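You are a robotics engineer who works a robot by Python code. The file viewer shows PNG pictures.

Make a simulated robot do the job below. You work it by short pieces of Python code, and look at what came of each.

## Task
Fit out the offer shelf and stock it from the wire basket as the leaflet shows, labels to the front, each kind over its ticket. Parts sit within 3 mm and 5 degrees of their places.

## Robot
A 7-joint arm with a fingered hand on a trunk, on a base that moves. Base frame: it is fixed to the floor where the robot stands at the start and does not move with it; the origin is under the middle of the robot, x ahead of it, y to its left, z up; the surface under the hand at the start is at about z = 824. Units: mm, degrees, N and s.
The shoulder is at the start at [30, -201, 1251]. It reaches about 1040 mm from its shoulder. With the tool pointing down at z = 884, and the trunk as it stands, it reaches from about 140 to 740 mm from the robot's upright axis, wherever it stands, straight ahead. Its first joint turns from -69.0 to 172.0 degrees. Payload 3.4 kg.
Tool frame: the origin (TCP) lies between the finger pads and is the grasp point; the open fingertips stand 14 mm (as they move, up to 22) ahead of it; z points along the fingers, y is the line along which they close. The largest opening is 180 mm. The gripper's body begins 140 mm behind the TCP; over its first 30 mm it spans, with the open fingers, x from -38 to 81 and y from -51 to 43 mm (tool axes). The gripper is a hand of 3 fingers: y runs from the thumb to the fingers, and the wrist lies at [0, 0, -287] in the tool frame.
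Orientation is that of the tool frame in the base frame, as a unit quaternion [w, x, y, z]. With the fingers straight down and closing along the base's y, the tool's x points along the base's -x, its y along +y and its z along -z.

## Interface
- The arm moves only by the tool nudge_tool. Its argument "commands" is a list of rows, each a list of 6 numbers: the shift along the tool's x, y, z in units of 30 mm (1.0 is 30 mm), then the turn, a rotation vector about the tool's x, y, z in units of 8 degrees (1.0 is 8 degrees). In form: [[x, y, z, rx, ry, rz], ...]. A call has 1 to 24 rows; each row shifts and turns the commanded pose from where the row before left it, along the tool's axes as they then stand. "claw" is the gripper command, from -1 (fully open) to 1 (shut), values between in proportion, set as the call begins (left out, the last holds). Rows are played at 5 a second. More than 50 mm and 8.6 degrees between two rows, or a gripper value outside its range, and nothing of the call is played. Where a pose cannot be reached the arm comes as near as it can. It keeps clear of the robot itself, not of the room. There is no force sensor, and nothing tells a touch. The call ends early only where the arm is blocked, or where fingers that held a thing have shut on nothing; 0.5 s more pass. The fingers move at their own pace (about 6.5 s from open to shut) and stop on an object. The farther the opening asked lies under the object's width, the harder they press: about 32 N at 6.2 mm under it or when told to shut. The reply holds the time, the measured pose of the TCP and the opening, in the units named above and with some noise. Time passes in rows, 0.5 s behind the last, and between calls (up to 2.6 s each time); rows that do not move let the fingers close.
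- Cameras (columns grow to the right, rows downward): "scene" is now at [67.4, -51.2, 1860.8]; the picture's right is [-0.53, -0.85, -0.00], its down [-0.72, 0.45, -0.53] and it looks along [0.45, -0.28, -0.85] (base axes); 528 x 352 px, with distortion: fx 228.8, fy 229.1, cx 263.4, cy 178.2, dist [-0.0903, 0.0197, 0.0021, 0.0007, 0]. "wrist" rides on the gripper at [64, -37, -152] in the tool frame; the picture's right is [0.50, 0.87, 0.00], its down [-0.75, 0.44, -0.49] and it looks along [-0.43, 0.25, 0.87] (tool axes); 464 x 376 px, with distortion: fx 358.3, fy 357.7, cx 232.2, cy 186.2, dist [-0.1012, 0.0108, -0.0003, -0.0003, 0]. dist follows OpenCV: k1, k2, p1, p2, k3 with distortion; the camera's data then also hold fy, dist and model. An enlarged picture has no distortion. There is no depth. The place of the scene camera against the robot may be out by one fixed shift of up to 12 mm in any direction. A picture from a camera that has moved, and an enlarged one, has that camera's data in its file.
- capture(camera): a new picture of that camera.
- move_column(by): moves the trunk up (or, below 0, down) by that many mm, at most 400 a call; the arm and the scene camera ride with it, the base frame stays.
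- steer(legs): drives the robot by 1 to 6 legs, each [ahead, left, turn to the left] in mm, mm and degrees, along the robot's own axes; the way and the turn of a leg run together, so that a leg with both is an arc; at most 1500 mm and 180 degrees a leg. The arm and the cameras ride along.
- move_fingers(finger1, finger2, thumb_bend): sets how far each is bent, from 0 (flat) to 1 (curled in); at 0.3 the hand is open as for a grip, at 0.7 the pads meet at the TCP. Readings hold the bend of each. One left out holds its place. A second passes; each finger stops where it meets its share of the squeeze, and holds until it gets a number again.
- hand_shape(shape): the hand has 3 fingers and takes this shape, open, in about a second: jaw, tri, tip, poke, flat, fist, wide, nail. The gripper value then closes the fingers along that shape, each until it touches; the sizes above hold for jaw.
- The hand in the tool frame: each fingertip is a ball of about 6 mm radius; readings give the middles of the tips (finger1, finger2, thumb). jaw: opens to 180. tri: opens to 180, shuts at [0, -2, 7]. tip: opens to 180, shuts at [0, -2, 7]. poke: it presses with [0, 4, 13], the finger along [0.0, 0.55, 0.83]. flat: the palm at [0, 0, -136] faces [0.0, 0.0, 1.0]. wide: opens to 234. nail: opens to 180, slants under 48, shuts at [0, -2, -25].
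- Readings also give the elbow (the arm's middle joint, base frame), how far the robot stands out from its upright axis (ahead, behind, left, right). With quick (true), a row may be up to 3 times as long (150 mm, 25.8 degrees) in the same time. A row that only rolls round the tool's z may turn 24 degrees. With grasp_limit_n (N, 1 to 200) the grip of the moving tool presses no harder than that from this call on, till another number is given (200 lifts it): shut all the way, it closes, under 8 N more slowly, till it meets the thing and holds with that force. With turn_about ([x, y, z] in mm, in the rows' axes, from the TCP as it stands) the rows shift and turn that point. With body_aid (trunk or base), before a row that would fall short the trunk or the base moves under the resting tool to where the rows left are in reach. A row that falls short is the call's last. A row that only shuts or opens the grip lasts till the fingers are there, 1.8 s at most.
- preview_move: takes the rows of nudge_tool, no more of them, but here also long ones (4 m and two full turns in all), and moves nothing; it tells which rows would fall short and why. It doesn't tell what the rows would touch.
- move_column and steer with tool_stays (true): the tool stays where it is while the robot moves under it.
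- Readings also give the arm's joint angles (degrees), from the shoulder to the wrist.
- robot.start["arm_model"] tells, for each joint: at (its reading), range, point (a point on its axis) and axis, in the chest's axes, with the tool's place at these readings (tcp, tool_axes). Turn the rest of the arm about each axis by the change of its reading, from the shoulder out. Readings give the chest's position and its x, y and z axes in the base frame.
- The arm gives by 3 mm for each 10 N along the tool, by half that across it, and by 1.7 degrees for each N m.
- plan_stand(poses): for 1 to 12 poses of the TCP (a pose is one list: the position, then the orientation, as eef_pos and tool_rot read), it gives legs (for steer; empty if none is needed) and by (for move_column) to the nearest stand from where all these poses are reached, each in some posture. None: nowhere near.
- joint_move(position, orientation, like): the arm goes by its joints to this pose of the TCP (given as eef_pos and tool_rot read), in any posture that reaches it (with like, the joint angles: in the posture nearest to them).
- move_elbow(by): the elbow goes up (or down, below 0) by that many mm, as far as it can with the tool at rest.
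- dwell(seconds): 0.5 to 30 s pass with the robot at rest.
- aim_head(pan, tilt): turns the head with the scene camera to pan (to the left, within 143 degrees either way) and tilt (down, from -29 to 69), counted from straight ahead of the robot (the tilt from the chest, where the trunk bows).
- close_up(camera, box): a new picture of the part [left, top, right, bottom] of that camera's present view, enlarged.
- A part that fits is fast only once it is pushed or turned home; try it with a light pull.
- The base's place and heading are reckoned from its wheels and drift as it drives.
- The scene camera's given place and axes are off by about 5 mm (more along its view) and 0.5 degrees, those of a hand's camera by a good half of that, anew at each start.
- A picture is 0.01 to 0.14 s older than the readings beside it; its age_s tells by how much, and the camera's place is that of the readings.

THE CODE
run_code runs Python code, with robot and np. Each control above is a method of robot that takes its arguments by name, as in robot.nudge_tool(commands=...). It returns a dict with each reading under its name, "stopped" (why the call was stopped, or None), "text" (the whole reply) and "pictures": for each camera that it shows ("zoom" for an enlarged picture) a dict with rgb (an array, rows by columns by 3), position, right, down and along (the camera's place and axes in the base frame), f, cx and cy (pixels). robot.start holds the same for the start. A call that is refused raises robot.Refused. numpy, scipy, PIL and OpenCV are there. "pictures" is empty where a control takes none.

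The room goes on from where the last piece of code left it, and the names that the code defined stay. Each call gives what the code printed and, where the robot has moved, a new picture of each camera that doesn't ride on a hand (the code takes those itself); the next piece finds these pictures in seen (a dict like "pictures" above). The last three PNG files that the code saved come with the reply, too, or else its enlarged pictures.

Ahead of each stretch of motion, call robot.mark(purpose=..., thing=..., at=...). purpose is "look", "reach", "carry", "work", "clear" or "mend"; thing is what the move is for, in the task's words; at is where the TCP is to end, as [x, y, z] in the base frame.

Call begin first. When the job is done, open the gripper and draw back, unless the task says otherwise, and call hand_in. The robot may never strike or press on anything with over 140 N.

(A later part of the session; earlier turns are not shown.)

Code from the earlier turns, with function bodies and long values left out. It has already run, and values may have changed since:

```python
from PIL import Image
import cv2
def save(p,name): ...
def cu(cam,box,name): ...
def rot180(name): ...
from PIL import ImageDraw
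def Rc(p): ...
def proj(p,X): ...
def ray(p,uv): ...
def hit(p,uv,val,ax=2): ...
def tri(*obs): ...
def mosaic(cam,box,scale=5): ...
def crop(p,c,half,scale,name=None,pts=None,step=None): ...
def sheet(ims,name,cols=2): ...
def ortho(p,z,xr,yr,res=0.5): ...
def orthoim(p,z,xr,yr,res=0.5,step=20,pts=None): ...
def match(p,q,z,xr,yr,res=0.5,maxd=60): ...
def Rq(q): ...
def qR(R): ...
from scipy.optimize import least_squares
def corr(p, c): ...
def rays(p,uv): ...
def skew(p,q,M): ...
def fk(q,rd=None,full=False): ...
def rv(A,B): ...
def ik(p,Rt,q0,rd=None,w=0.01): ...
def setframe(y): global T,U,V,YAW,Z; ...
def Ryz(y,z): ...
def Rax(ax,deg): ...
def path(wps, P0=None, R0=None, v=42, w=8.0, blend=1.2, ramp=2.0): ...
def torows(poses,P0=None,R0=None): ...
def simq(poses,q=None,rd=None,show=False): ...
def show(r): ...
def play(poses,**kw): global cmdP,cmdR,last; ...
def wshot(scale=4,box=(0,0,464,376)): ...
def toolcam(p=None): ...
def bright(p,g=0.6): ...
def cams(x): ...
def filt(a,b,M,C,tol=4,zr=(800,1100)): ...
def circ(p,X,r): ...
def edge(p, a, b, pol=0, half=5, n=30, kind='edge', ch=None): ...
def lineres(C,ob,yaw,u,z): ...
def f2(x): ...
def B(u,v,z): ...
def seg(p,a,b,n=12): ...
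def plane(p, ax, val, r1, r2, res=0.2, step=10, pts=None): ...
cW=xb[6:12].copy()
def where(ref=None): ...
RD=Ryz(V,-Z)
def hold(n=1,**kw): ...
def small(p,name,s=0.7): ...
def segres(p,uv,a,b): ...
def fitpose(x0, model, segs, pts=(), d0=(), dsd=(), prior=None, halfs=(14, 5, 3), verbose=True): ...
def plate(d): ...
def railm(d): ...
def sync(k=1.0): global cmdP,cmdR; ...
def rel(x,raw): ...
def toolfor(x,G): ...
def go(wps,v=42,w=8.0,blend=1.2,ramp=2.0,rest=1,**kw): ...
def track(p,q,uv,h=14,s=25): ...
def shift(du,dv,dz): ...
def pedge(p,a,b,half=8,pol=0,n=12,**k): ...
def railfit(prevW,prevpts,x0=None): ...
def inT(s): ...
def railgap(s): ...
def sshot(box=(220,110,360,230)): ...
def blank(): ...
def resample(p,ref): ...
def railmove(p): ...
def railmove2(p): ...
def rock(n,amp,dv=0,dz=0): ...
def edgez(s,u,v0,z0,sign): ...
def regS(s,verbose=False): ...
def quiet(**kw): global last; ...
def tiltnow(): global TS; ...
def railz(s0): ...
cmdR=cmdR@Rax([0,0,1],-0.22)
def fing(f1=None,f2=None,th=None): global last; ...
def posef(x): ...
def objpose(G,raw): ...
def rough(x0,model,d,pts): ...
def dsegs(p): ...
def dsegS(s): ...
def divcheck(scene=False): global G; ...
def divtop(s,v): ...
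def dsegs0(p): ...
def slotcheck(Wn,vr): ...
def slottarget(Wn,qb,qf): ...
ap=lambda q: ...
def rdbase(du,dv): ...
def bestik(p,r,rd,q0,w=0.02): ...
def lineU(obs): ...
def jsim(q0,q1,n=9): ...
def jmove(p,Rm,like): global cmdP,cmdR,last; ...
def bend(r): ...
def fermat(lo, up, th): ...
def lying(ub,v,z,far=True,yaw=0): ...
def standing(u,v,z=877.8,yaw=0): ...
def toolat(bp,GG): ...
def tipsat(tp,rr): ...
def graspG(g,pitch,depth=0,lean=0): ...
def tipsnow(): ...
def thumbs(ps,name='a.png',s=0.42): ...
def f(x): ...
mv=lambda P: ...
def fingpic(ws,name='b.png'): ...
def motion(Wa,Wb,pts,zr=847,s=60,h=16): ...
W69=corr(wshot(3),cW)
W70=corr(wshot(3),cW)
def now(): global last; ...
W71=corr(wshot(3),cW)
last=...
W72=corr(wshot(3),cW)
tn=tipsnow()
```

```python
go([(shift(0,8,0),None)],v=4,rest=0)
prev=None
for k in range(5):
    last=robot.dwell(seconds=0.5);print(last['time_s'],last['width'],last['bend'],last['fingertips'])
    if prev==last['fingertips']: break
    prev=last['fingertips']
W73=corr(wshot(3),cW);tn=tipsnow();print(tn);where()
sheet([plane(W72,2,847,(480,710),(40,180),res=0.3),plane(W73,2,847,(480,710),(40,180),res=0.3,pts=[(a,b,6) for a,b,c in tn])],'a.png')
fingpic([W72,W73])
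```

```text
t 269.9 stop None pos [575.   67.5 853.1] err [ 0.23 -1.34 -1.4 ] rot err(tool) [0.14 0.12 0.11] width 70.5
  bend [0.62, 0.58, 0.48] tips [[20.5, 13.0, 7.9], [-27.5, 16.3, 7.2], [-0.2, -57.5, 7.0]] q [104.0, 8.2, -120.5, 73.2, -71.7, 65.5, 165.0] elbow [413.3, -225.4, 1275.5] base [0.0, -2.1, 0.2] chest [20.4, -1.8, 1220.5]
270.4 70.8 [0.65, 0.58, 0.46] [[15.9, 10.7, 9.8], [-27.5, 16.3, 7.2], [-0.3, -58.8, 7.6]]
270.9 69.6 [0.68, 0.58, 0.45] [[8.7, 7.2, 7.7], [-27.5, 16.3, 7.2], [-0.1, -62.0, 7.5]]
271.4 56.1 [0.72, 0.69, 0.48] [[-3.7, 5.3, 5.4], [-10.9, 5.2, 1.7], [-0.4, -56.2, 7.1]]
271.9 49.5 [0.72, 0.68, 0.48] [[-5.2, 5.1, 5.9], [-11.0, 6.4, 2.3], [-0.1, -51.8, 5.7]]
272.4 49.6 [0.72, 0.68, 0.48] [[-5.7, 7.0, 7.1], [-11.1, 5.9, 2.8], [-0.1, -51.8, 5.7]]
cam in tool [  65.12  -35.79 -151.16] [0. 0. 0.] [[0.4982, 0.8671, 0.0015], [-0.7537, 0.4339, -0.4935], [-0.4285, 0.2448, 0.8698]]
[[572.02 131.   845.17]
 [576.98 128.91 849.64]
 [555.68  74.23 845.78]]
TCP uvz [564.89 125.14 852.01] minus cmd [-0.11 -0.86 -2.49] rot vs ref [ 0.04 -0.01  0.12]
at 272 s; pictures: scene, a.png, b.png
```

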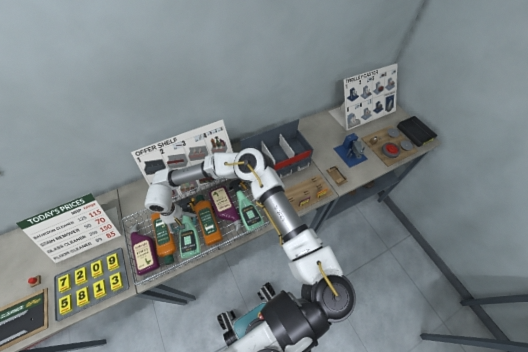

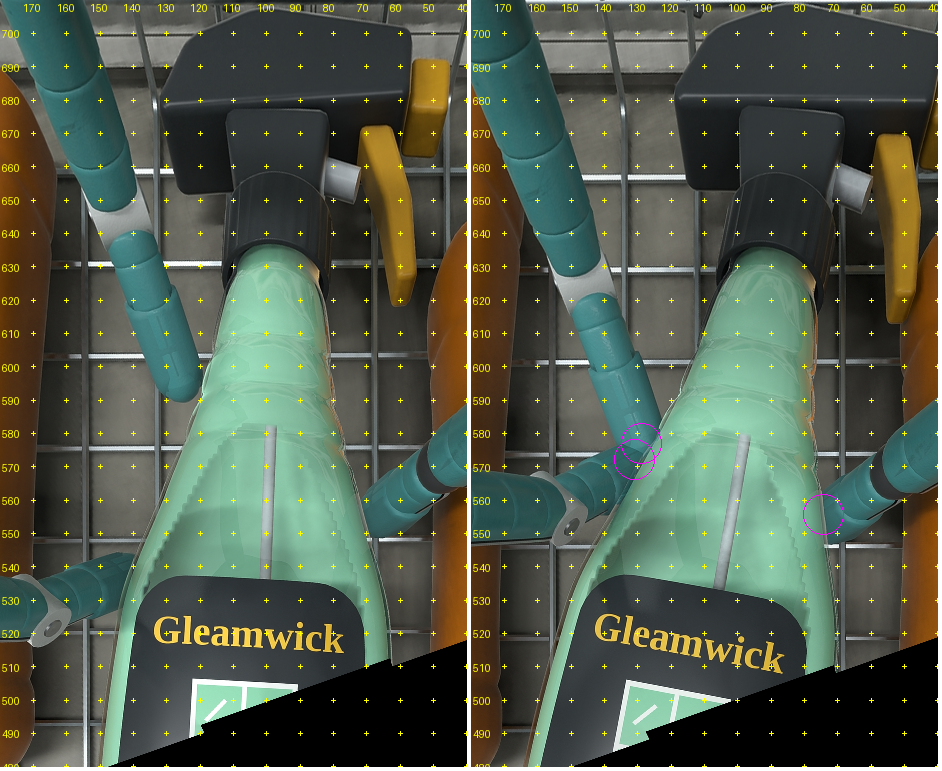

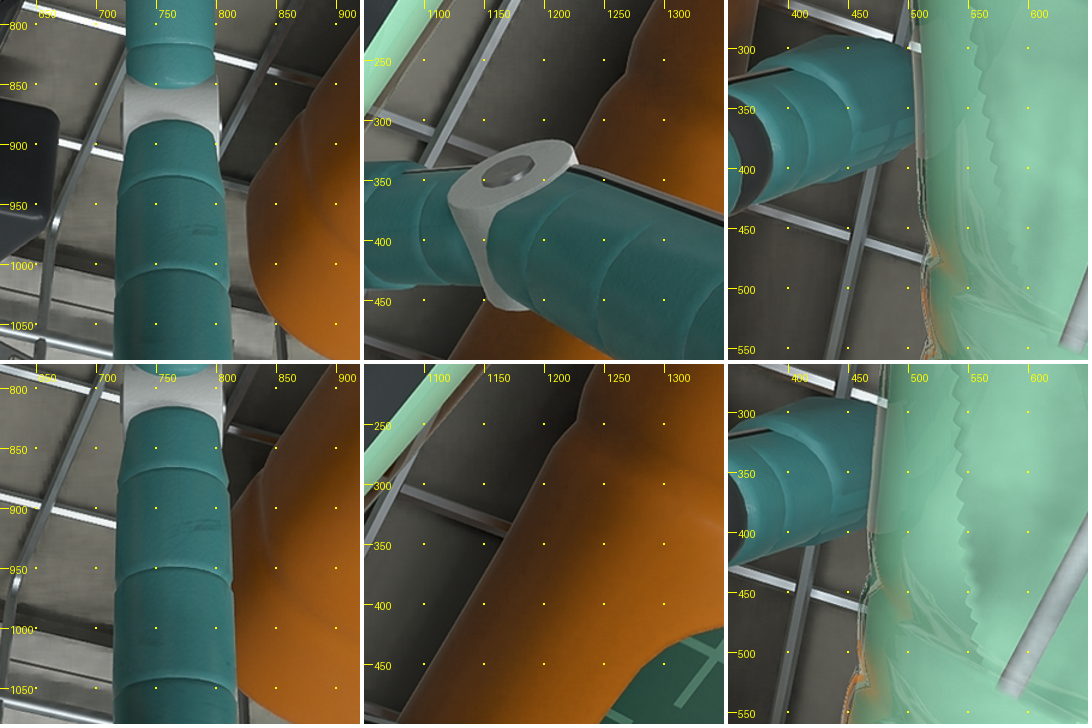

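```python
p1=B(607.5,115.5,855)
robot.mark(purpose='mend',thing='glass cleaner',at=[float(x) for x in p1])
fing(None,None,bend(58))
go([(B(583,124.5,855),None),(p1,None)],v=12,rest=1)
W74=corr(wshot(3),cW);tn=tipsnow();print(tn);where()
sheet([plane(W74,2,847,(480,710),(30,180),res=0.3,pts=[(a,b,6) for a,b,c in tn])],'a.png',1)
```

```text
t 273.3 stop None pos [576.5  66.2 854. ] err [ 1.73 -2.64 -0.5 ] rot err(tool) [0.14 0.12 0.11] width 54.6
  bend [0.71, 0.67, 0.47] tips [[-2.4, 7.9, 7.0], [-12.7, 5.7, 2.9], [0.0, -61.8, 7.5]] q [104.1, 8.1, -120.5, 73.2, -71.6, 65.5, 165.0] elbow [419.2, -230.1, 1274.8] base [0.0, -2.1, 0.2] chest [20.4, -1.7, 1220.5]
t 275.3 stop None pos [614.6  52.7 854.5] err [-1.41 -1.44 -0.5 ] rot err(tool) [0.26 0.1  0.11] width 52.1
  bend [0.71, 0.67, 0.44] tips [[-2.9, 6.4, 6.9], [-12.4, 6.3, 3.2], [-0.2, -59.3, 6.9]] q [102.1, 7.9, -120.0, 65.2, -70.3, 67.5, 157.9] elbow [417.4, -227.1, 1266.9] base [0.0, -2.1, 0.2] chest [20.3, -1.8, 1220.5]
cam in tool [  63.76  -36.79 -150.52] [0. 0. 0.] [[0.4992, 0.8665, -0.0025], [-0.7543, 0.4331, -0.4935], [-0.4266, 0.2482, 0.8698]]
[[611.02 120.27 846.45]
 [620.21 118.41 850.45]
 [596.25  56.2  845.72]]
TCP uvz [606.76 114.49 853.19] minus cmd [-0.74 -1.01 -1.81] rot vs ref [0.07 0.07 0.17]
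at 275 s; pictures: scene, a.png
```

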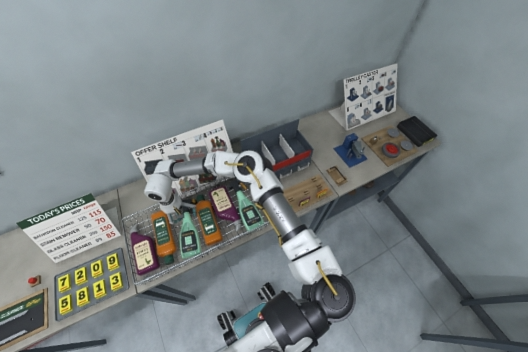

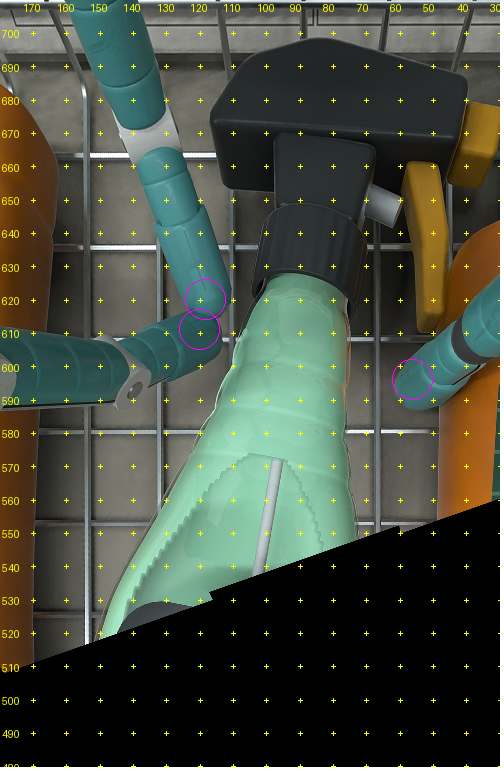

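```python
fing(0.69,0.69,bend(43))
hold(1,claw=1)
last=robot.dwell(seconds=0.5);print(last['time_s'],last['width'],last['bend'],last['fingertips'])
W75=corr(wshot(3),cW);tn=tipsnow();print(tn);where()
S75=sshot((110,160,290,290))
sheet([plane(W75,2,847,(480,710),(30,180),res=0.3,pts=[(a,b,6) for a,b,c in tn]),plane(S75,2,847,(400,720),(-40,260),res=0.42)],'a.png',2)
```

```text
t 276.2 stop None pos [614.6  52.7 854.4] err [-1.41 -1.44 -0.6 ] rot err(tool) [0.14 0.12 0.11] width 35.3
  bend [0.69, 0.69, 0.53] tips [[7.3, 4.6, 6.5], [-7.0, 4.9, 7.0], [-0.4, -45.0, 8.1]] q [102.1, 7.9, -120.0, 65.2, -70.3, 67.4, 157.9] elbow [417.4, -227.1, 1266.9] base [0.0, -2.1, 0.2] chest [20.4, -1.9, 1220.5]
t 277.7 stop None pos [615.1  54.5 853.8] err [-0.91  0.36 -1.2 ] rot err(tool) [0.03 0.13 0.11] width 31.3
  bend [0.71, 0.71, 0.55] tips [[2.0, 1.6, 6.9], [-2.3, 0.6, 6.2], [0.1, -37.1, 5.9]] q [102.1, 8.0, -120.0, 65.4, -70.4, 67.3, 157.9] elbow [415.6, -227.2, 1264.7] base [0.0, -2.1, 0.2] chest [20.8, -2.0, 1220.4]
278.2 31.3 [0.71, 0.71, 0.55] [[2.0, 1.6, 6.9], [-2.3, 0.6, 6.2], [0.1, -37.2, 4.8]]
cam in tool [  64.17  -38.27 -150.56] [0. 0. 0.] [[0.4995, 0.8663, -0.0001], [-0.7538, 0.4346, -0.4929], [-0.427, 0.2462, 0.8701]]
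[[604.97 116.58 845.61]
 [608.99 114.8  846.43]
 [599.63  78.08 847.33]]
TCP uvz [606.41 114.6  852.55] minus cmd [-1.09 -0.9  -2.45] rot vs ref [-0.01  0.07  0.14]
at 278 s; pictures: scene, a.png
```

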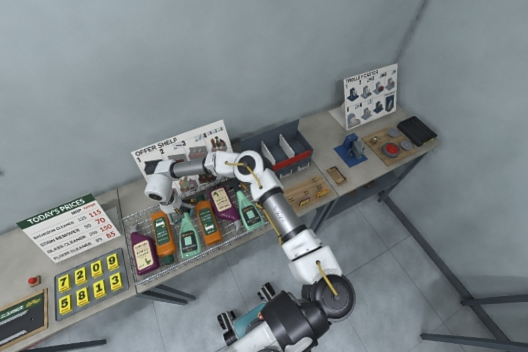

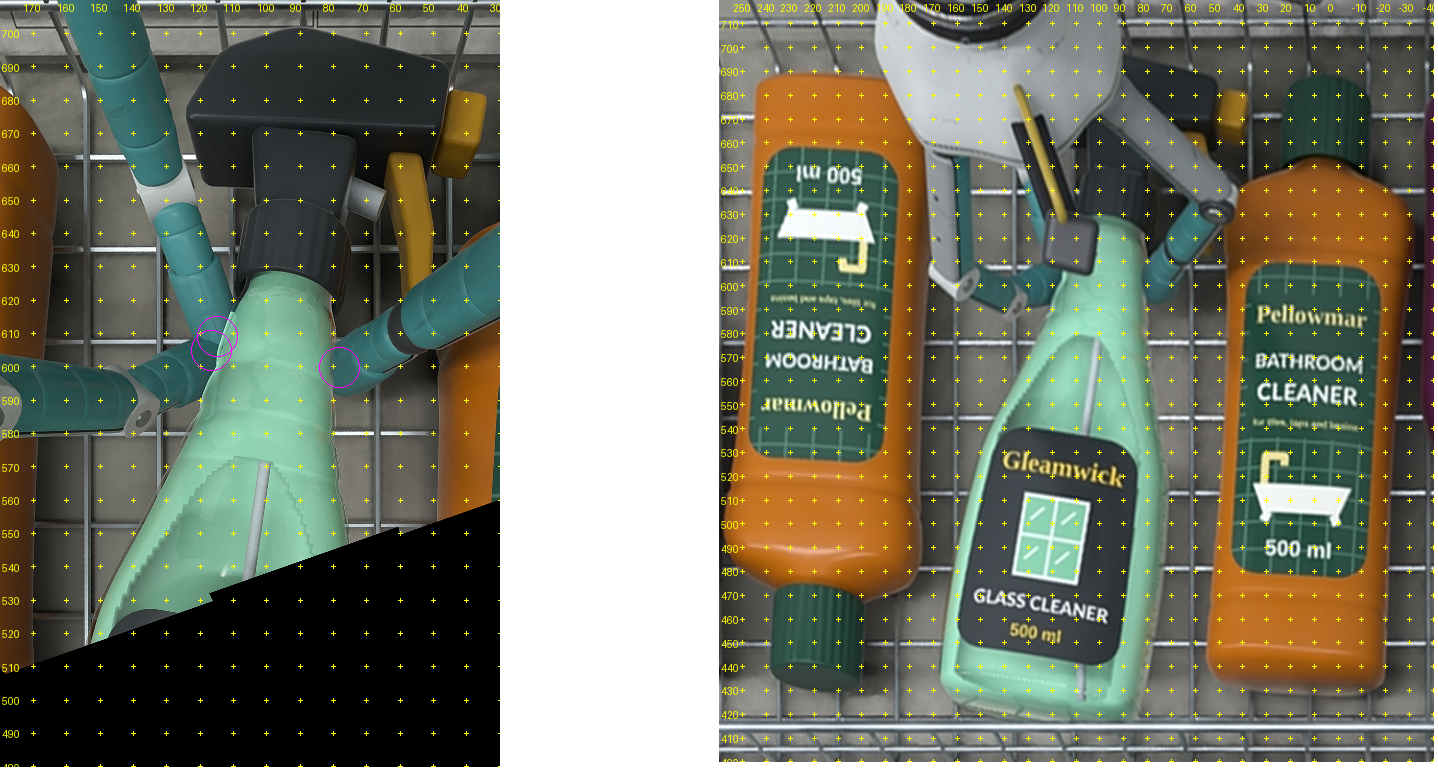

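```python
def Rt(tau,yaw=0,roll=0): return Rax(Z,yaw)@Rax(U,roll)@Rax(V,-tau)@RD
print(rv(Rt(0,-10.7),cmdR))
wps=[(B(601,116,890),Rt(11,-10.5)),(B(586,118,936),Rt(25,-10)),(B(545,124,990),Rt(48,-10)),(B(530,124,1015),Rt(62,-10)),(B(530,110,1085),Rt(68,-8))]
wps2=[(B(535,20,1125),Rt(68,-5)),(B(550,-330,1135),Rt(68,0)),(B(600,-412,1135),Rt(68,0)),(B(700,-412,1125),Rt(68,0))]
ps=path(wps+wps2,v=35,w=6)
q=np.array(last['joint angles'])
for p,r in ps:
    q,e=ik(p,r,q);print((p@T).round(),q.round(),round(e,1),(fk(q,None,True)[2][3]@T).round())
print(robot.preview_move(commands=torows(wps+wps2))['text']);blank()
```

```text
[-0.63 -1.9  -0.23]
[606. 116. 861.] [ 103.    9. -120.   67.  -71.   66.  159.] 0.0 [ 441. -184. 1272.]
[603. 116. 877.] [ 107.    9. -121.   72.  -75.   65.  165.] 0.0 [ 437. -184. 1295.]
[598. 116. 898.] [ 113.    7. -125.   79.  -77.   62.  172.] 0.0 [ 427. -176. 1333.]
[592. 117. 918.] [ 130.   -6. -147.   86.  -58.   42.  172.] 0.0 [ 372. -102. 1426.]
[584. 118. 935.] [ 133.   -8. -147.   88.  -57.   42.  172.] 20.5 [ 356.  -92. 1446.]
[575. 120. 951.] [ 137.   -9. -147.   90.  -57.   42.  172.] 41.7 [ 337.  -81. 1464.]
[564. 121. 965.] [ 142.  -12. -147.   91.  -56.   42.  172.] 62.7 [ 314.  -67. 1482.]
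[554. 123. 979.] [ 147.  -15. -147.   93.  -54.   42.  172.] 82.3 [ 283.  -48. 1500.]
[545. 124. 991.] [ 155.  -21. -147.   97.  -49.   40.  172.] 99.8 [ 229.  -16. 1519.]
[ 538.  124. 1003.] [ 162.  -23. -147.  102.  -47.   36.  172.] 114.7 [ 189.  -10. 1535.]
[ 533.  122. 1019.] [ 168.  -23. -147.  106.  -46.   33.  172.] 125.8 [ 157.  -13. 1548.]
[ 530.  118. 1044.] [ 170.  -23. -147.  106.  -47.   34.  172.] 129.4 [ 145.  -14. 1552.]
[ 530.  106. 1072.] [ 170.  -23. -147.  104.  -49.   36.  172.] 128.8 [ 145.  -14. 1552.]
[ 531.   85. 1094.] [ 170.  -21. -147.  103.  -52.   38.  172.] 130.4 [ 147.  -23. 1556.]
[ 533.   55. 1109.] [ 170.  -13. -147.  107.  -59.   38.  172.] 131.9 [ 157.  -75. 1575.]
[ 535.   23. 1120.] [ 170.   -3. -147.  112.  -66.   39.  172.] 132.4 [ 166. -139. 1588.]
[ 536.  -10. 1125.] [ 170.    9. -147.  117.  -76.   40.  172.] 131.6 [ 174. -219. 1588.]
[ 538.  -45. 1127.] [  85.   40.  -65.  144. -151.  115.  172.] 17.9 [ 391. -385. 1188.]
[ 539.  -79. 1128.] [  86.   43.  -64.  144. -148.  115.  172.] 11.0 [ 380. -404. 1198.]
[ 541. -113. 1129.] [  89.   51.  -66.  144. -143.  109.  172.] 19.3 [ 351. -442. 1217.]
[ 542. -148. 1130.] [  97.   60.  -72.  144. -138.   99.  172.] 24.9 [ 305. -487. 1245.]
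[ 544. -182. 1131.] [ 113.   70.  -90.  144. -135.   86.  172.] 26.6 [ 245. -524. 1277.]
[ 545. -217. 1132.] [ 147.   76. -127.  144. -133.   73.  172.] 24.2 [ 180. -547. 1309.]
[ 547. -251. 1133.] [ 169.   90. -147.  144. -133.   69.  158.] 17.0 [ 127. -571. 1235.]
[ 548. -285. 1134.] [ 167.  107. -140.  144. -132.   72.  139.] 4.5 [  93. -564. 1124.]
[ 553. -319. 1135.] [ 163.  114. -133.  141. -130.   69.  129.] 0.0 [  67. -553. 1085.]
[ 564. -350. 1135.] [ 161.  117. -130.  136. -126.   66.  121.] 0.0 [  53. -547. 1070.]
[ 581. -380. 1135.] [ 160.  118. -129.  131. -124.   62.  115.] 0.0 [  50. -546. 1068.]
[ 603. -401. 1134.] [ 161.  116. -131.  125. -123.   59.  113.] 0.0 [  57. -550. 1077.]
[ 632. -411. 1132.] [ 162.  112. -136.  120. -123.   55.  113.] 0.0 [  72. -557. 1097.]
[ 666. -412. 1128.] [ 165.  106. -143.  115. -124.   49.  118.] 0.0 [  93. -566. 1134.]
[ 691. -412. 1126.] [ 163.   98. -147.  111. -124.   43.  124.] 0.0 [ 110. -572. 1180.]
[ 700. -412. 1125.] [ 161.   95. -147.  110. -125.   41.  126.] 0.0 [ 116. -572. 1198.]
would fall short: row 3, 4, 5, 6, 7 (row 3: joint 6, 7 at its end (1 is at the shoulder); short by 36.0 mm and 12.0 degrees; another posture of the arm reaches the last pose; with body_aid the robot looks for a place from which the rows are in reach)
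fingertips at the last pose, as now bent (base frame): [[661.0, -479.0, 1121.0], [661.0, -480.0, 1126.0], [656.0, -518.0, 1125.0]]
at 278 s; pictures: scene, n.png
```

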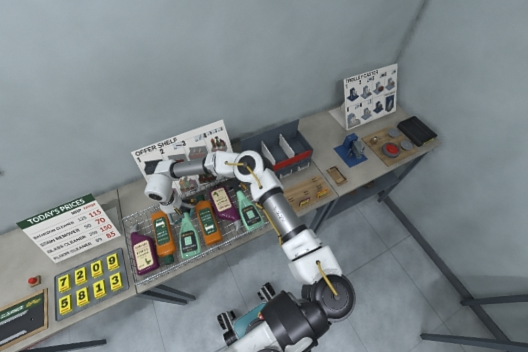

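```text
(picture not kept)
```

```python
q0=np.array(last['joint angles'])
for tau in (25,35,45,55,70):
    for like in ([30,86,-62,95,-100,60,150],[-4,110,12,100,-56,50,112],[30,86,-62,95,-70,-35,70]):
        q,e=bestik(B(740,-413,1057),Rt(tau),last,like);print(tau,q.round(),round(e,1),(fk(q,None,True)[2][3]@T).round())
for tau in (35,45,60):
  for yaw in (-10,10,30,50):
    q,e=bestik(B(570,115,1040),Rt(tau,yaw),last,q0);print(tau,yaw,q.round(),round(e,1),(fk(q,None,True)[2][3]@T).round())
```

```text
25 [  81.   62.  -54.   69. -108.   87.   98.] 0.0 [ 293. -497. 1198.]
25 [-39. 127.  22.  71. -56.  52.  93.] 0.0 [ 271. -470. 1382.]
25 [-34. 137.   3.  74. -36.  42.  84.] 0.0 [ 277. -433. 1427.]
35 [  73.   69.  -49.   80. -109.   76.  103.] 0.0 [ 253. -523. 1185.]
35 [-32. 123.  16.  81. -64.  39. 100.] 0.0 [ 239. -491. 1384.]
35 [-28. 134.  -2.  84. -41.  28.  88.] 0.0 [ 248. -452. 1434.]
45 [  64.   75.  -46.   89. -111.   63.  108.] 0.0 [ 214. -543. 1181.]
45 [-26. 121.  10.  89. -77.  27. 111.] 0.0 [ 214. -505. 1382.]
45 [-23. 133.  -8.  92. -46.  11.  92.] 0.0 [ 230. -459. 1439.]
55 [  56.   80.  -44.   96. -116.   48.  115.] 0.0 [ 179. -556. 1188.]
55 [-23. 136. -15.  98. -51.  -7.  99.] 0.0 [ 231. -450. 1449.]
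55 [ 57.  82. -58. 114.  43. -48. -36.] 0.0 [ 170. -559. 1189.]
70 [  47.   86.  -44.  104. -139.   31.  140.] 0.0 [ 149. -566. 1200.]
70 [-25. 124. -15. 105. -39. -30.  75.] 0.0 [ 216. -499. 1393.]
70 [ 48.  86. -63. 113.   3. -31.  -2.] 0.0 [ 144. -567. 1194.]
35 -10 [  83.   12.  -64.  100. -135.  115.  172.] 12.8 [ 440. -204. 1166.]
35 10 [ 109.   22.  -94.  106. -110.   82.  172.] 0.0 [ 424. -268. 1318.]
35 30 [ 121.   27. -110.  108.  -99.   56.  152.] 0.0 [ 391. -307. 1379.]
35 50 [ 117.   35. -109.  105.  -89.   48.  119.] 0.0 [ 386. -352. 1346.]
45 -10 [  80.   13.  -66.  107. -145.  115.  172.] 24.5 [ 437. -209. 1150.]
45 10 [  93.   23.  -79.  115. -131.   95.  172.] 0.0 [ 435. -272. 1228.]
45 30 [ 107.   33.  -95.  117. -120.   66.  159.] 0.0 [ 406. -339. 1301.]
45 50 [ 118.   39. -112.  113. -102.   38.  130.] 0.0 [ 374. -377. 1343.]
60 -10 [  76.   14.  -71.  116. -164.  115.  172.] 37.1 [ 429. -216. 1118.]
60 10 [  83.   22.  -76.  125. -154.  103.  172.] 0.0 [ 431. -272. 1161.]
60 30 [  88.   37.  -81.  129. -146.   74.  162.] 0.0 [ 402. -365. 1196.]
60 50 [ 104.   47. -101.  122. -132.   37.  147.] 0.0 [ 365. -420. 1271.]
at 278 s; pictures: none, as the robot has not moved
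```

```python
robot.mark(purpose='carry',thing='glass cleaner',at=[float(x) for x in B(740,-413,1057)])
wps=[(B(603,116,890),Rt(2,-10)),(B(592,119,936),Rt(8,-8)),(B(562,126,982),Rt(17,-3))]
print(simq(path(wps,v=22,w=5)))
go(wps,v=22,w=5,rest=0)
W76=corr(wshot(3),cW);tn=tipsnow();print(tn);where()
S76=sshot((110,160,290,290))
small(W76,'a.png',0.6);small(S76,'b.png',0.9)
```

```text
(array([ 120.09,   10.33, -118.12,   88.46,  -78.88,   66.73,  171.67]), np.float64(0.0), 0)
t 281.2 stop None pos [570.8  67.6 979.8] err [-0.99 -1.54 -2.2 ] rot err(tool) [0.49 0.24 0.23] width 30.4
  bend [0.71, 0.71, 0.55] tips [[3.6, 2.9, 6.7], [-2.7, 0.3, 6.1], [-0.8, -36.5, 4.7]] q [120.5, 9.0, -118.9, 87.6, -77.8, 66.8, 171.7] elbow [383.7, -232.8, 1385.8] base [0.0, -2.1, 0.2] chest [18.8, -2.3, 1220.8]
cam in tool [  63.87  -36.39 -150.99] [0. 0. 0.] [[0.5008, 0.8655, -0.0017], [-0.7542, 0.4354, -0.4914], [-0.4246, 0.2474, 0.871]]
[[560.09 128.16 971.31]
 [565.8  125.24 973.71]
 [561.47  88.64 974.73]]
TCP uvz [561.45 125.22 978.78] minus cmd [-0.55 -0.78 -3.22] rot vs ref [0.41 0.3  0.18]
at 281 s; pictures: scene, a.png, b.png
```

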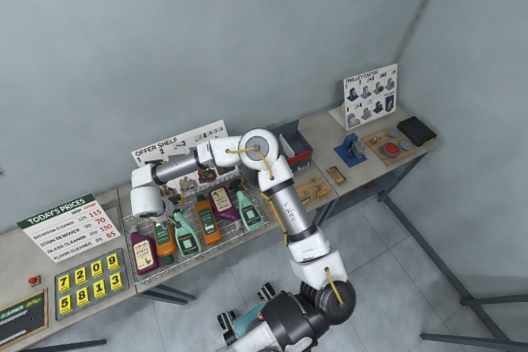

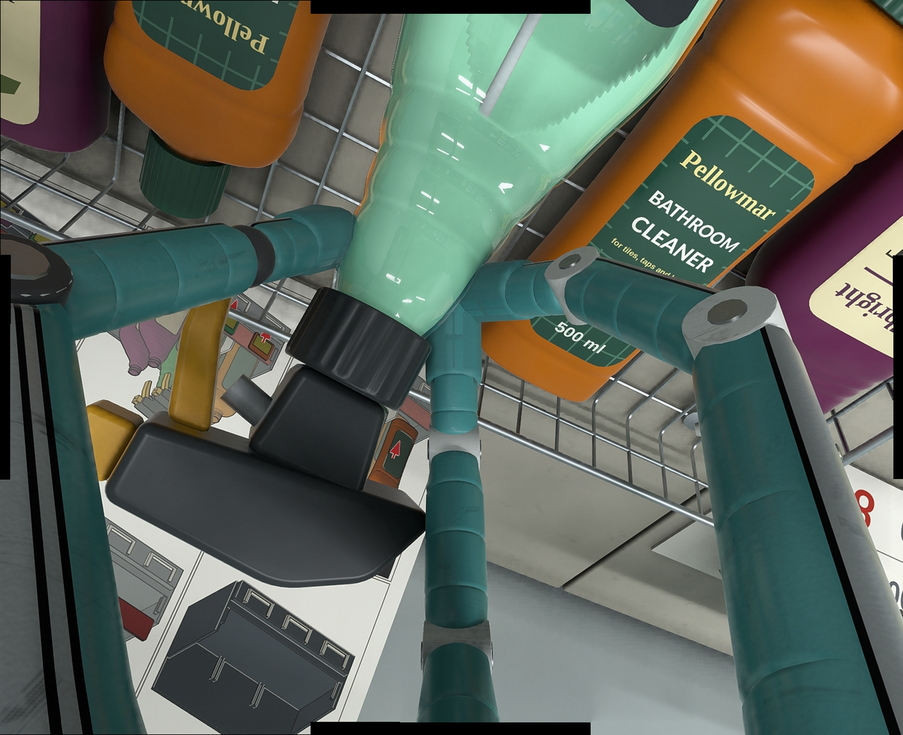

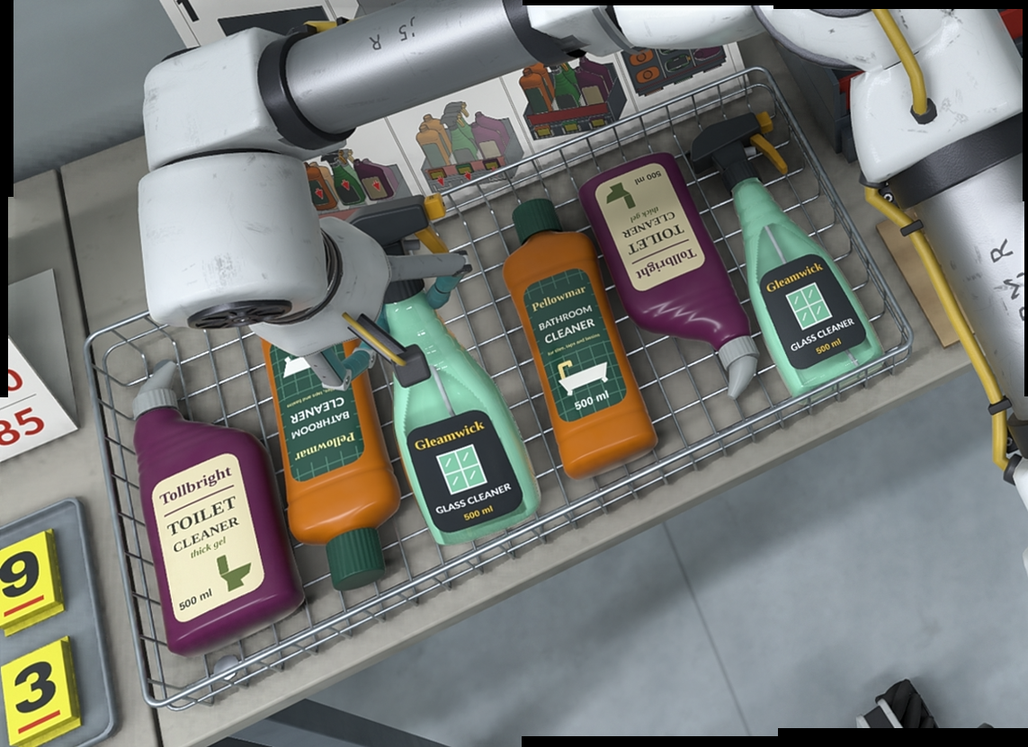

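```python
wps=[(B(540,123,1004),Rt(29,10),14),(B(540,120,1025),Rt(36,16),14),(B(548,100,1090),Rt(40,20))]
print(simq(path(wps,v=24,w=5)))
go(wps,v=24,w=5,rest=0)
W77=corr(wshot(3),cW);tn=tipsnow();print(tn);where()
S77=sshot((110,150,290,280))
small(W77,'a.png',0.6);small(S77,'b.png',0.9)
```

```text
(array([ 159.92,    1.81, -146.66,  114.25,  -75.82,   21.67,  168.32]), np.float64(3.2), 0)
t 284.1 stop None pos [ 557.2   44.3 1089.1] err [ 1.94 -0.37 -0.9 ] rot err(tool) [ 0.16  0.57 -0.2 ] width 30.0
  bend [0.71, 0.72, 0.55] tips [[4.2, 0.9, 8.0], [-0.9, -2.3, 5.2], [-0.1, -34.4, 4.5]] q [156.7, 5.2, -141.8, 113.2, -79.2, 28.2, 169.2] elbow [226.4, -217.7, 1551.9] base [0.0, -2.1, 0.2] chest [18.0, -1.9, 1221.6]
cam in tool [  65.05  -37.51 -151.94] [0. 0. 0.] [[0.4991, 0.8666, -0.0011], [-0.7542, 0.4337, -0.4931], [-0.4269, 0.2469, 0.87]]
[[ 550.84  100.75 1079.75]
 [ 553.96   98.5  1085.16]
 [ 563.98   67.98 1085.26]]
TCP uvz [ 549.41   99.29 1088.6 ] minus cmd [ 1.41 -0.71 -1.4 ] rot vs ref [ 0.06  0.52 -0.14]
at 284 s; pictures: scene, a.png, b.png
```

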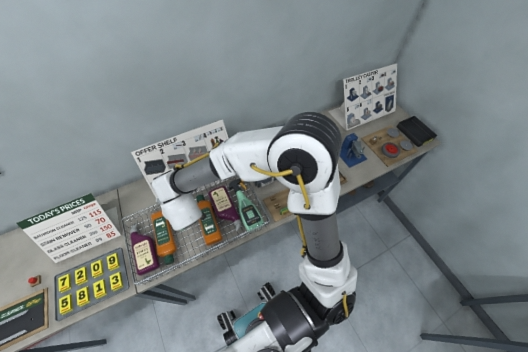

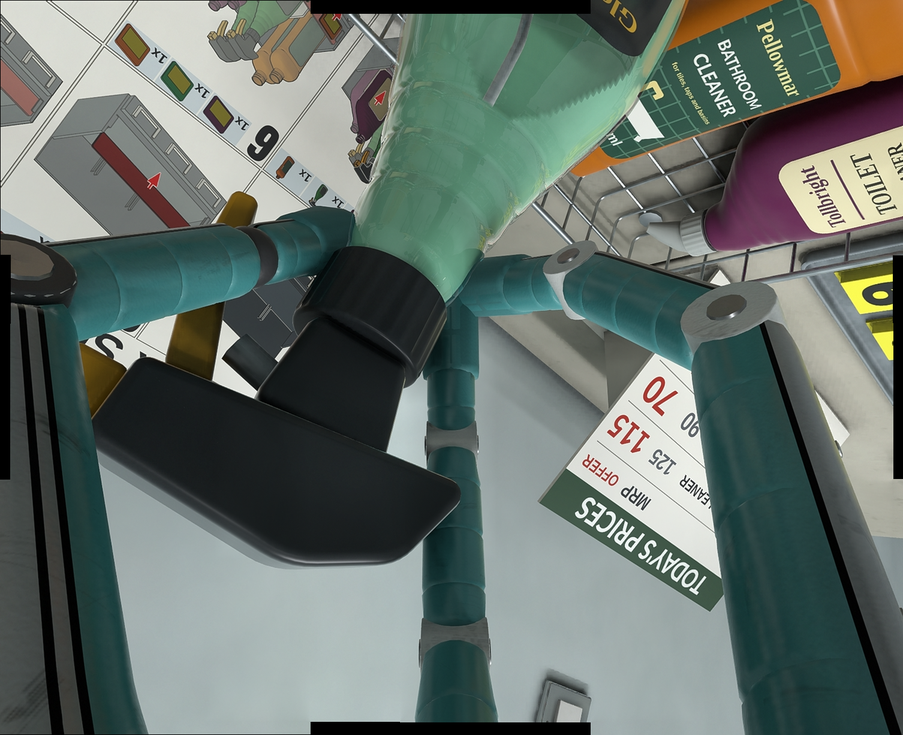

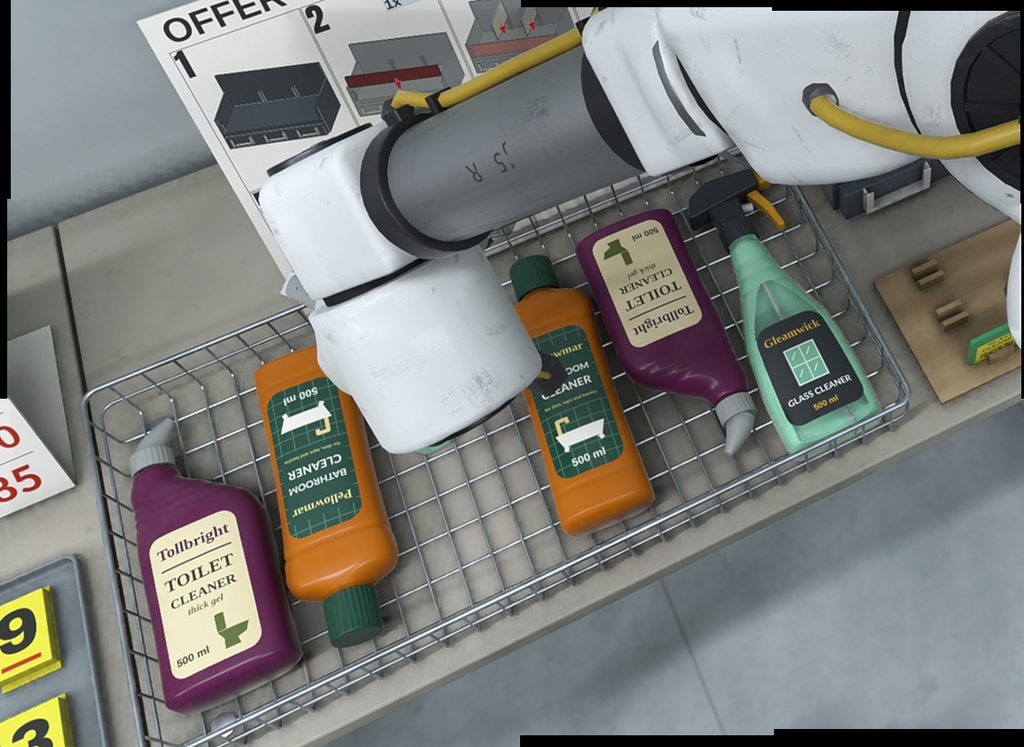

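```python
def gam(p,g=0.55): return dict(p,rgb=(255*(p['rgb']/255.)**g).astype(np.uint8))
crop(gam(W69),(750,600),(480,560),0.95,'a.png',step=50)
crop(gam(W77),(640,490),(560,490),1.0,'b.png',step=50)
```

```text
at 284 s; pictures: a.png, b.png
```

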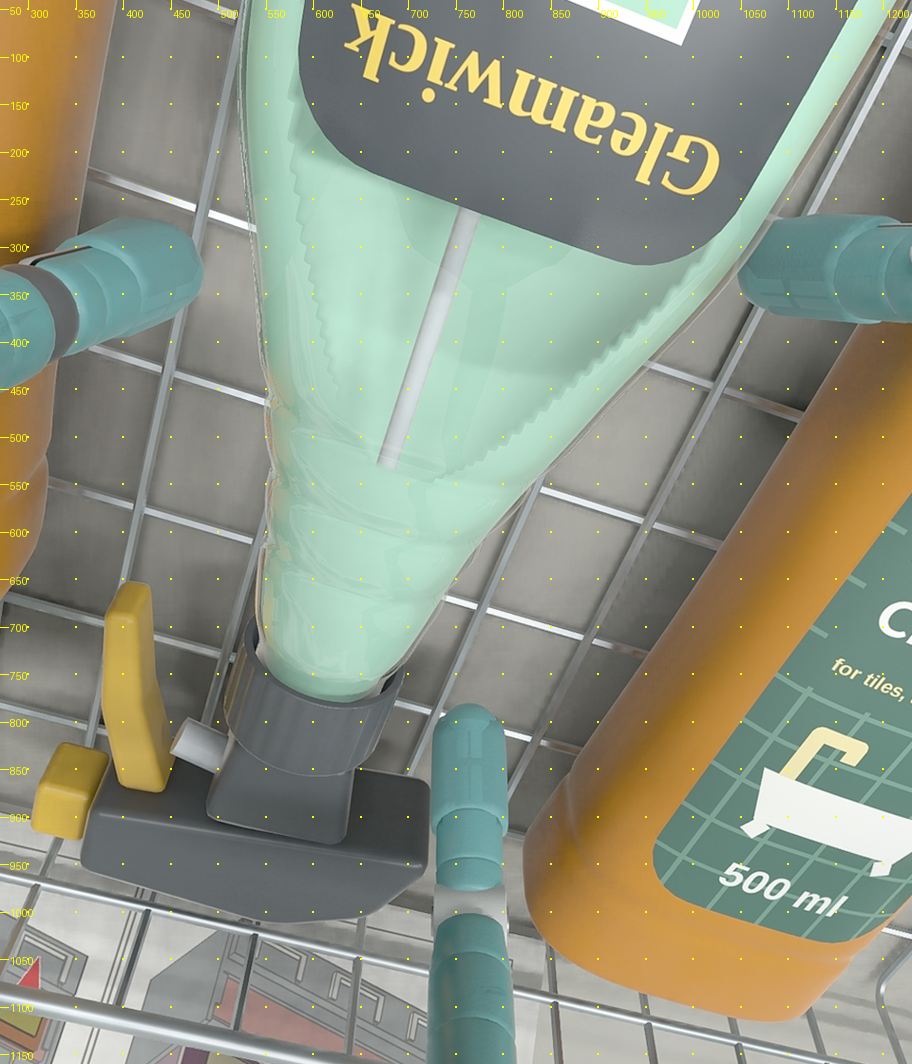

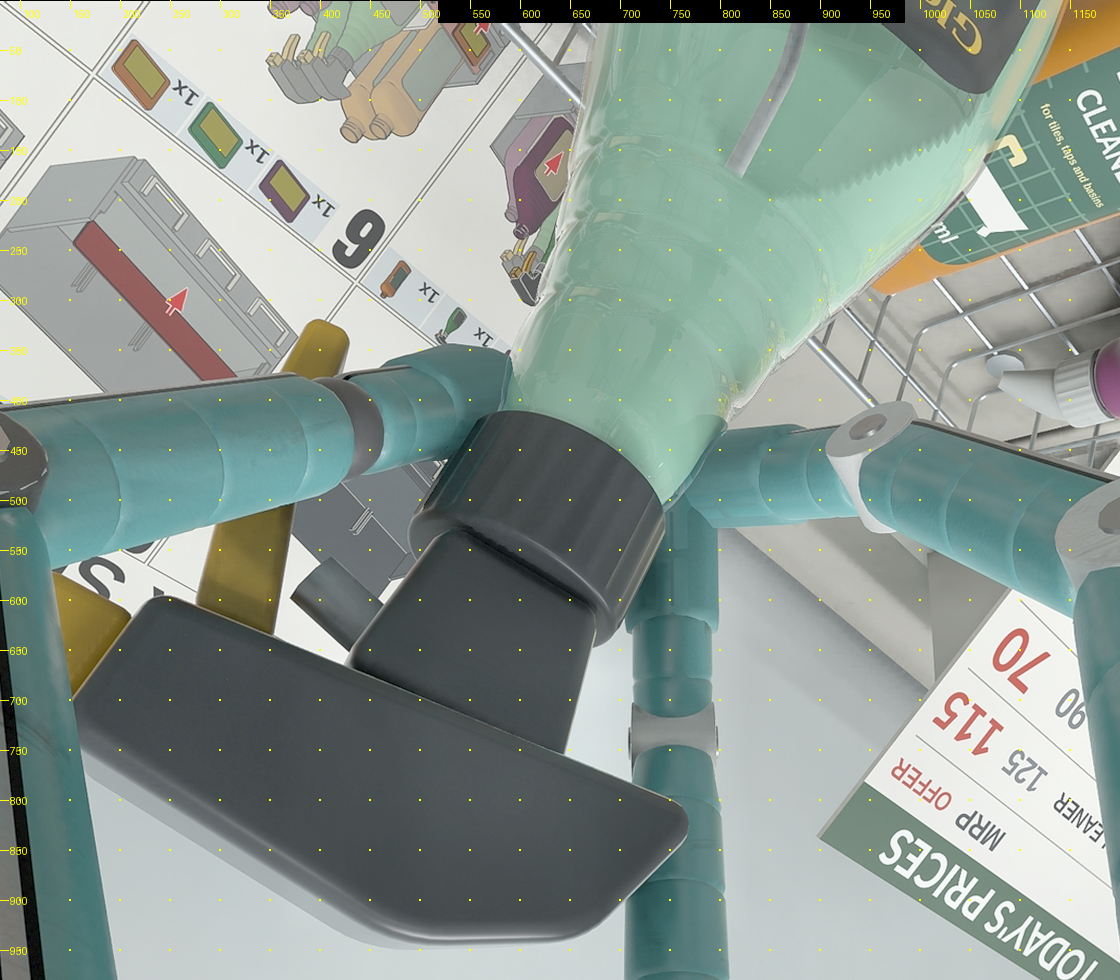

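```python
bp69=lying(430,108.3,846.7,True,-0.2)
tob=lambda P,bp:(P-bp[1])@bp[0]
pr=[((367,895),859.5,(235,597)),((720,950),859.5,(768,820)),((662,996),859.5,(660,935)),((544,1010),859.5,(465,928)),((407,668),847,(408,325)),((1027,208),865.5,(1061,42)),((942,230),868,(1000,27)),((996,308),863,(1068,90))]
MG=np.array([tob(hit(W69,a,z),bp69) for a,z,b in pr]);print(MG)
def bpose(x): return T@Rax([0,0,1],x[5])@Rax([1,0,0],x[3])@Rax([0,1,0],x[4]),T@np.array(x[:3])
def tow(M,x): R_,t_=bpose(x);return M@R_.T+t_
def fitb(obs,x0):
    o=least_squares(lambda x:np.concatenate([(proj(p,tow(M,x))-np.array(uv)).ravel() for p,M,uv in obs]),x0,loss='soft_l1',f_scale=2);print('pose',o.x.round(1),'res',o.fun.round(0));return o.x
x=fitb([(W77,MG,[b for a,z,b in pr])],[560,80,900,0,0,20])
def ring(a,b,h,n=2.6,w0=0,k=48):
    t=np.linspace(0,2*np.pi,k+1);return np.c_[b*np.sign(np.cos(t))*np.abs(np.cos(t))**(2/n),w0+a*np.sign(np.sin(t))*np.abs(np.sin(t))**(2/n),np.full(k+1,h)]
WG=[ring(40,23,0),ring(42,24.5,10),ring(42,24.5,70),ring(39.5,23.5,93),ring(36,22,113),ring(30,20,133),ring(23,18,153,2),ring(18,16,173,2),ring(16,16,191,2),ring(16,16,211,2)]
def over(p,curves,x,name=None,s=0.6,pts=None,box=None):
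    im=Image.fromarray(gam(p,0.8)['rgb']);d=ImageDraw.Draw(im)
    for c in curves: d.line([tuple(a) for a in proj(p,tow(c,x))],fill=(255,0,255),width=max(1,int(round(1/s))))
    if pts is not None:
        for a in proj(p,pts): d.ellipse([a[0]-4,a[1]-4,a[0]+4,a[1]+4],outline=(255,0,0),width=2)
    if box: im=im.crop(box)
    im=im.resize((int(im.width*s),int(im.height*s)),Image.LANCZOS)
    if name: im.save(name)
    return im
print(tob(tn@T.T,bpose(x)))
over(W77,WG,x,'a.png',pts=tow(MG,x))
```

```text
[[-12.8  -33.86 239.54]
 [-12.8   34.96 230.75]
 [-12.8   28.13 247.99]
 [-12.8    6.28 260.72]
 [ -0.3  -37.73 193.64]
 [-18.8   25.86  82.72]
 [-21.3   16.43  88.33]
 [-16.3   28.54  95.82]]
pose [544.4  89.5 902.3   4.3   1.4  15.8] res [  1.   0.  -0.  -5.   9. -19.  -4.   9.  -4.   1.   2.   1.  24. -10. -25.  18.]
[[  5.09  22.46 176.47]
 [  7.34  19.86 182.15]
 [  8.62 -12.13 184.71]]
at 284 s; pictures: a.png
```

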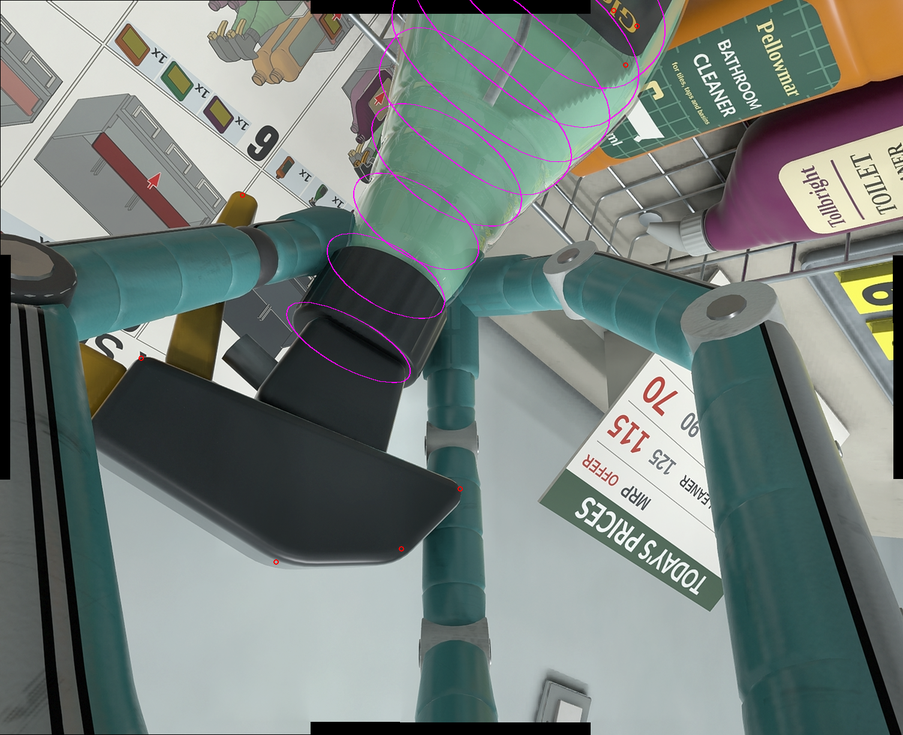

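```python
wps=[(B(555,40,1125),Rt(41,20)),(B(570,-200,1140),Rt(42,12)),(B(600,-380,1142),Rt(42,4)),(B(660,-413,1142),Rt(42,3))]
ps=path(wps,v=36,w=5,ramp=3,blend=2)
print(simq(ps),len(ps));t=robot.preview_move(commands=torows(ps[:24]))['text'];print(t)
if t.startswith('every'):
    play(ps+[ps[-1]])
    W78=corr(wshot(3),cW);tn=tipsnow();print(tn);where()
    S78=sshot((220,90,360,210))
    small(W78,'a.png',0.6);small(S78,'b.png',1.1)
```

```text
(array([ 163.22,   80.44, -147.  ,   96.47,  -90.34,   61.05,  106.41]), np.float64(0.0), 0) 19
every row is in reach
fingertips at the last pose, as now bent (base frame): [[617.0, -476.0, 1136.0], [619.0, -480.0, 1141.0], [617.0, -513.0, 1140.0]]
t 289.3 stop None pos [ 614.4 -478.  1144.2] err [-0.96 -1.04  2.2 ] rot err(tool) [ 0.21  0.01 -0.24] width 29.8
  bend [0.71, 0.72, 0.55] tips [[4.2, 0.9, 8.0], [-0.9, -2.3, 5.2], [-0.1, -34.4, 4.5]] q [144.3, 82.7, -122.8, 98.4, -94.9, 67.1, 108.5] elbow [95.9, -581.1, 1268.2] base [0.0, -2.1, 0.2] chest [19.6, -7.9, 1219.0]
cam in tool [  66.25  -36.43 -152.2 ] [0. 0. 0.] [[0.4984, 0.8669, -0.0006], [-0.7554, 0.4341, -0.4908], [-0.4254, 0.2451, 0.8713]]
[[ 659.46 -412.8  1133.97]
 [ 661.54 -415.87 1139.47]
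 [ 662.15 -447.99 1139.6 ]]
TCP uvz [ 657.29 -413.78 1142.73] minus cmd [-2.71 -0.78  0.73] rot vs ref [ 0.2   0.07 -0.14]
at 289 s; pictures: scene, a.png, b.png
```

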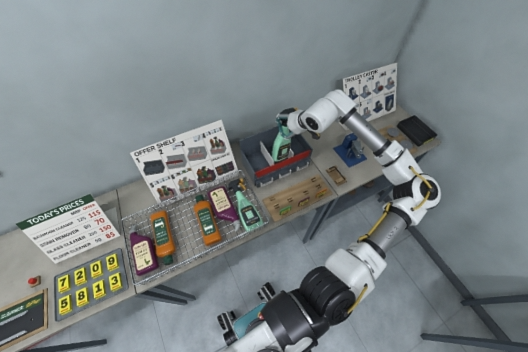

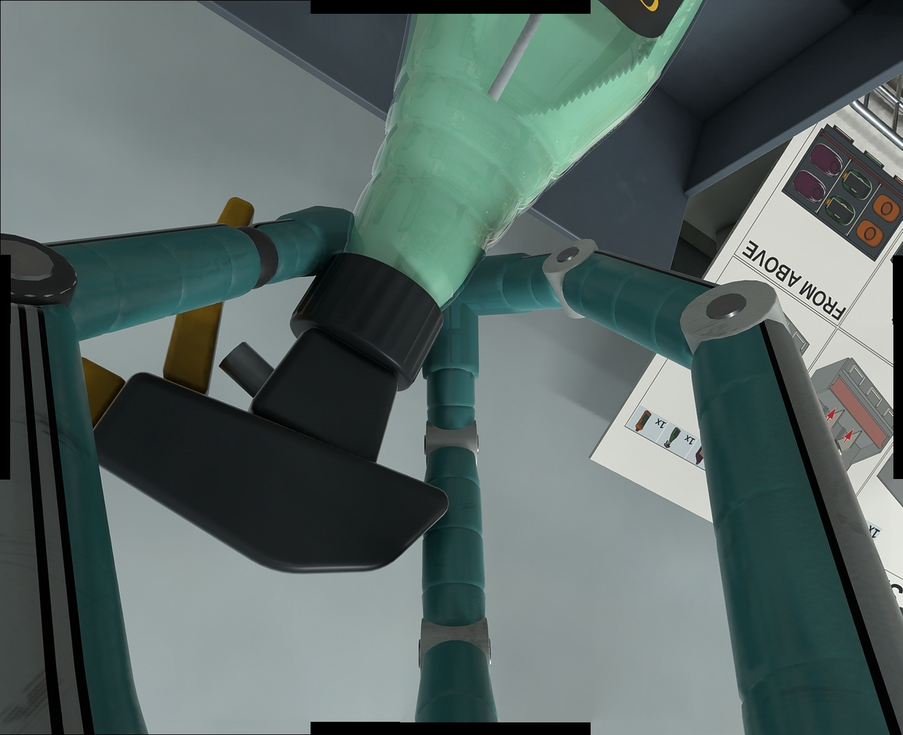

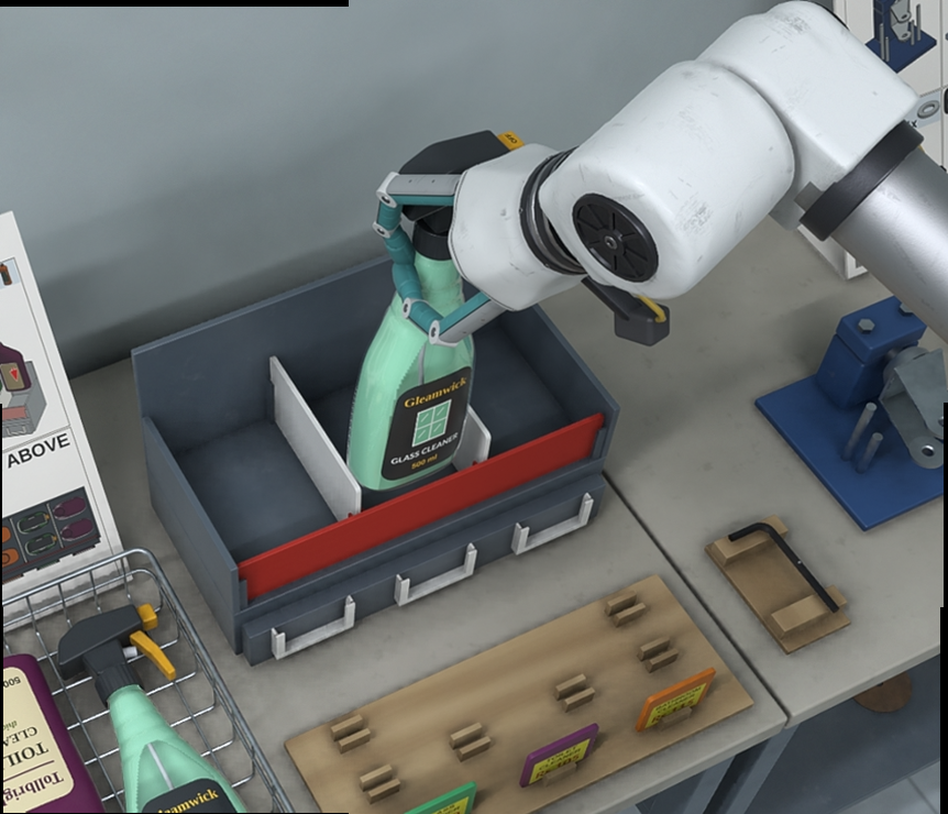

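```python
SH={'G':dict(h=[0,10,70,93,113,133],a=[40,42,42,39.5,36,30],b=[23,24.5,24.5,23.5,22,20],n=2.6),'O':dict(h=[0,190],a=[36,36],b=[24,24],n=4),'P':dict(h=[0,190],a=[45,45],b=[25,25],n=2.8)}
def surf(k,w,h):
    s=SH[k];a=np.interp(h,s['h'],s['a']);b=np.interp(h,s['h'],s['b']);return np.stack([-b*np.maximum(0,1-np.abs(w/a)**s['n'])**(1/s['n']),w,h],-1)
def grid(k,wr,hr,res):
    H_,W_=np.meshgrid(np.arange(hr[1],hr[0],-res),np.arange(wr[1],wr[0],-res),indexing='ij');return surf(k,W_,H_)
def tex(p,G,bp):
    uv=proj(p,G.reshape(-1,3)@bp[0].T+bp[1]).astype(np.float32).reshape(G.shape[:2]+(2,));return cv2.remap(p['rgb'],uv[...,0],uv[...,1],cv2.INTER_CUBIC)
def teximg(p,k,bp,wr=(-50,50),hr=(-10,130),res=0.25):
    im=Image.fromarray(tex(p,grid(k,wr,hr,res),bp));d=ImageDraw.Draw(im)
    for h in range(hr[0]//10*10+10,hr[1],10):
        y=(hr[1]-h)/res;d.text((2,y-5),str(h),fill=(255,255,0))
        for w in range(wr[0]+10,wr[1],10): x_=(wr[1]-w)/res;d.ellipse([x_-1,y-1,x_+1,y+1],fill=(255,0,0) if w==0 else (255,255,0))
    return im
bp75=lying(427,126.5,846.7,True,-9.5)
sheet([teximg(W69,'G',bp69),teximg(S75,'G',bp75),teximg(S78,'G',bpose([660,-425,955,0,0,0]))],'a.png',3)
crop(gam(W78),(640,490),(560,490),1.0,'b.png',step=50)
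```

```text
at 289 s; pictures: a.png, b.png
```

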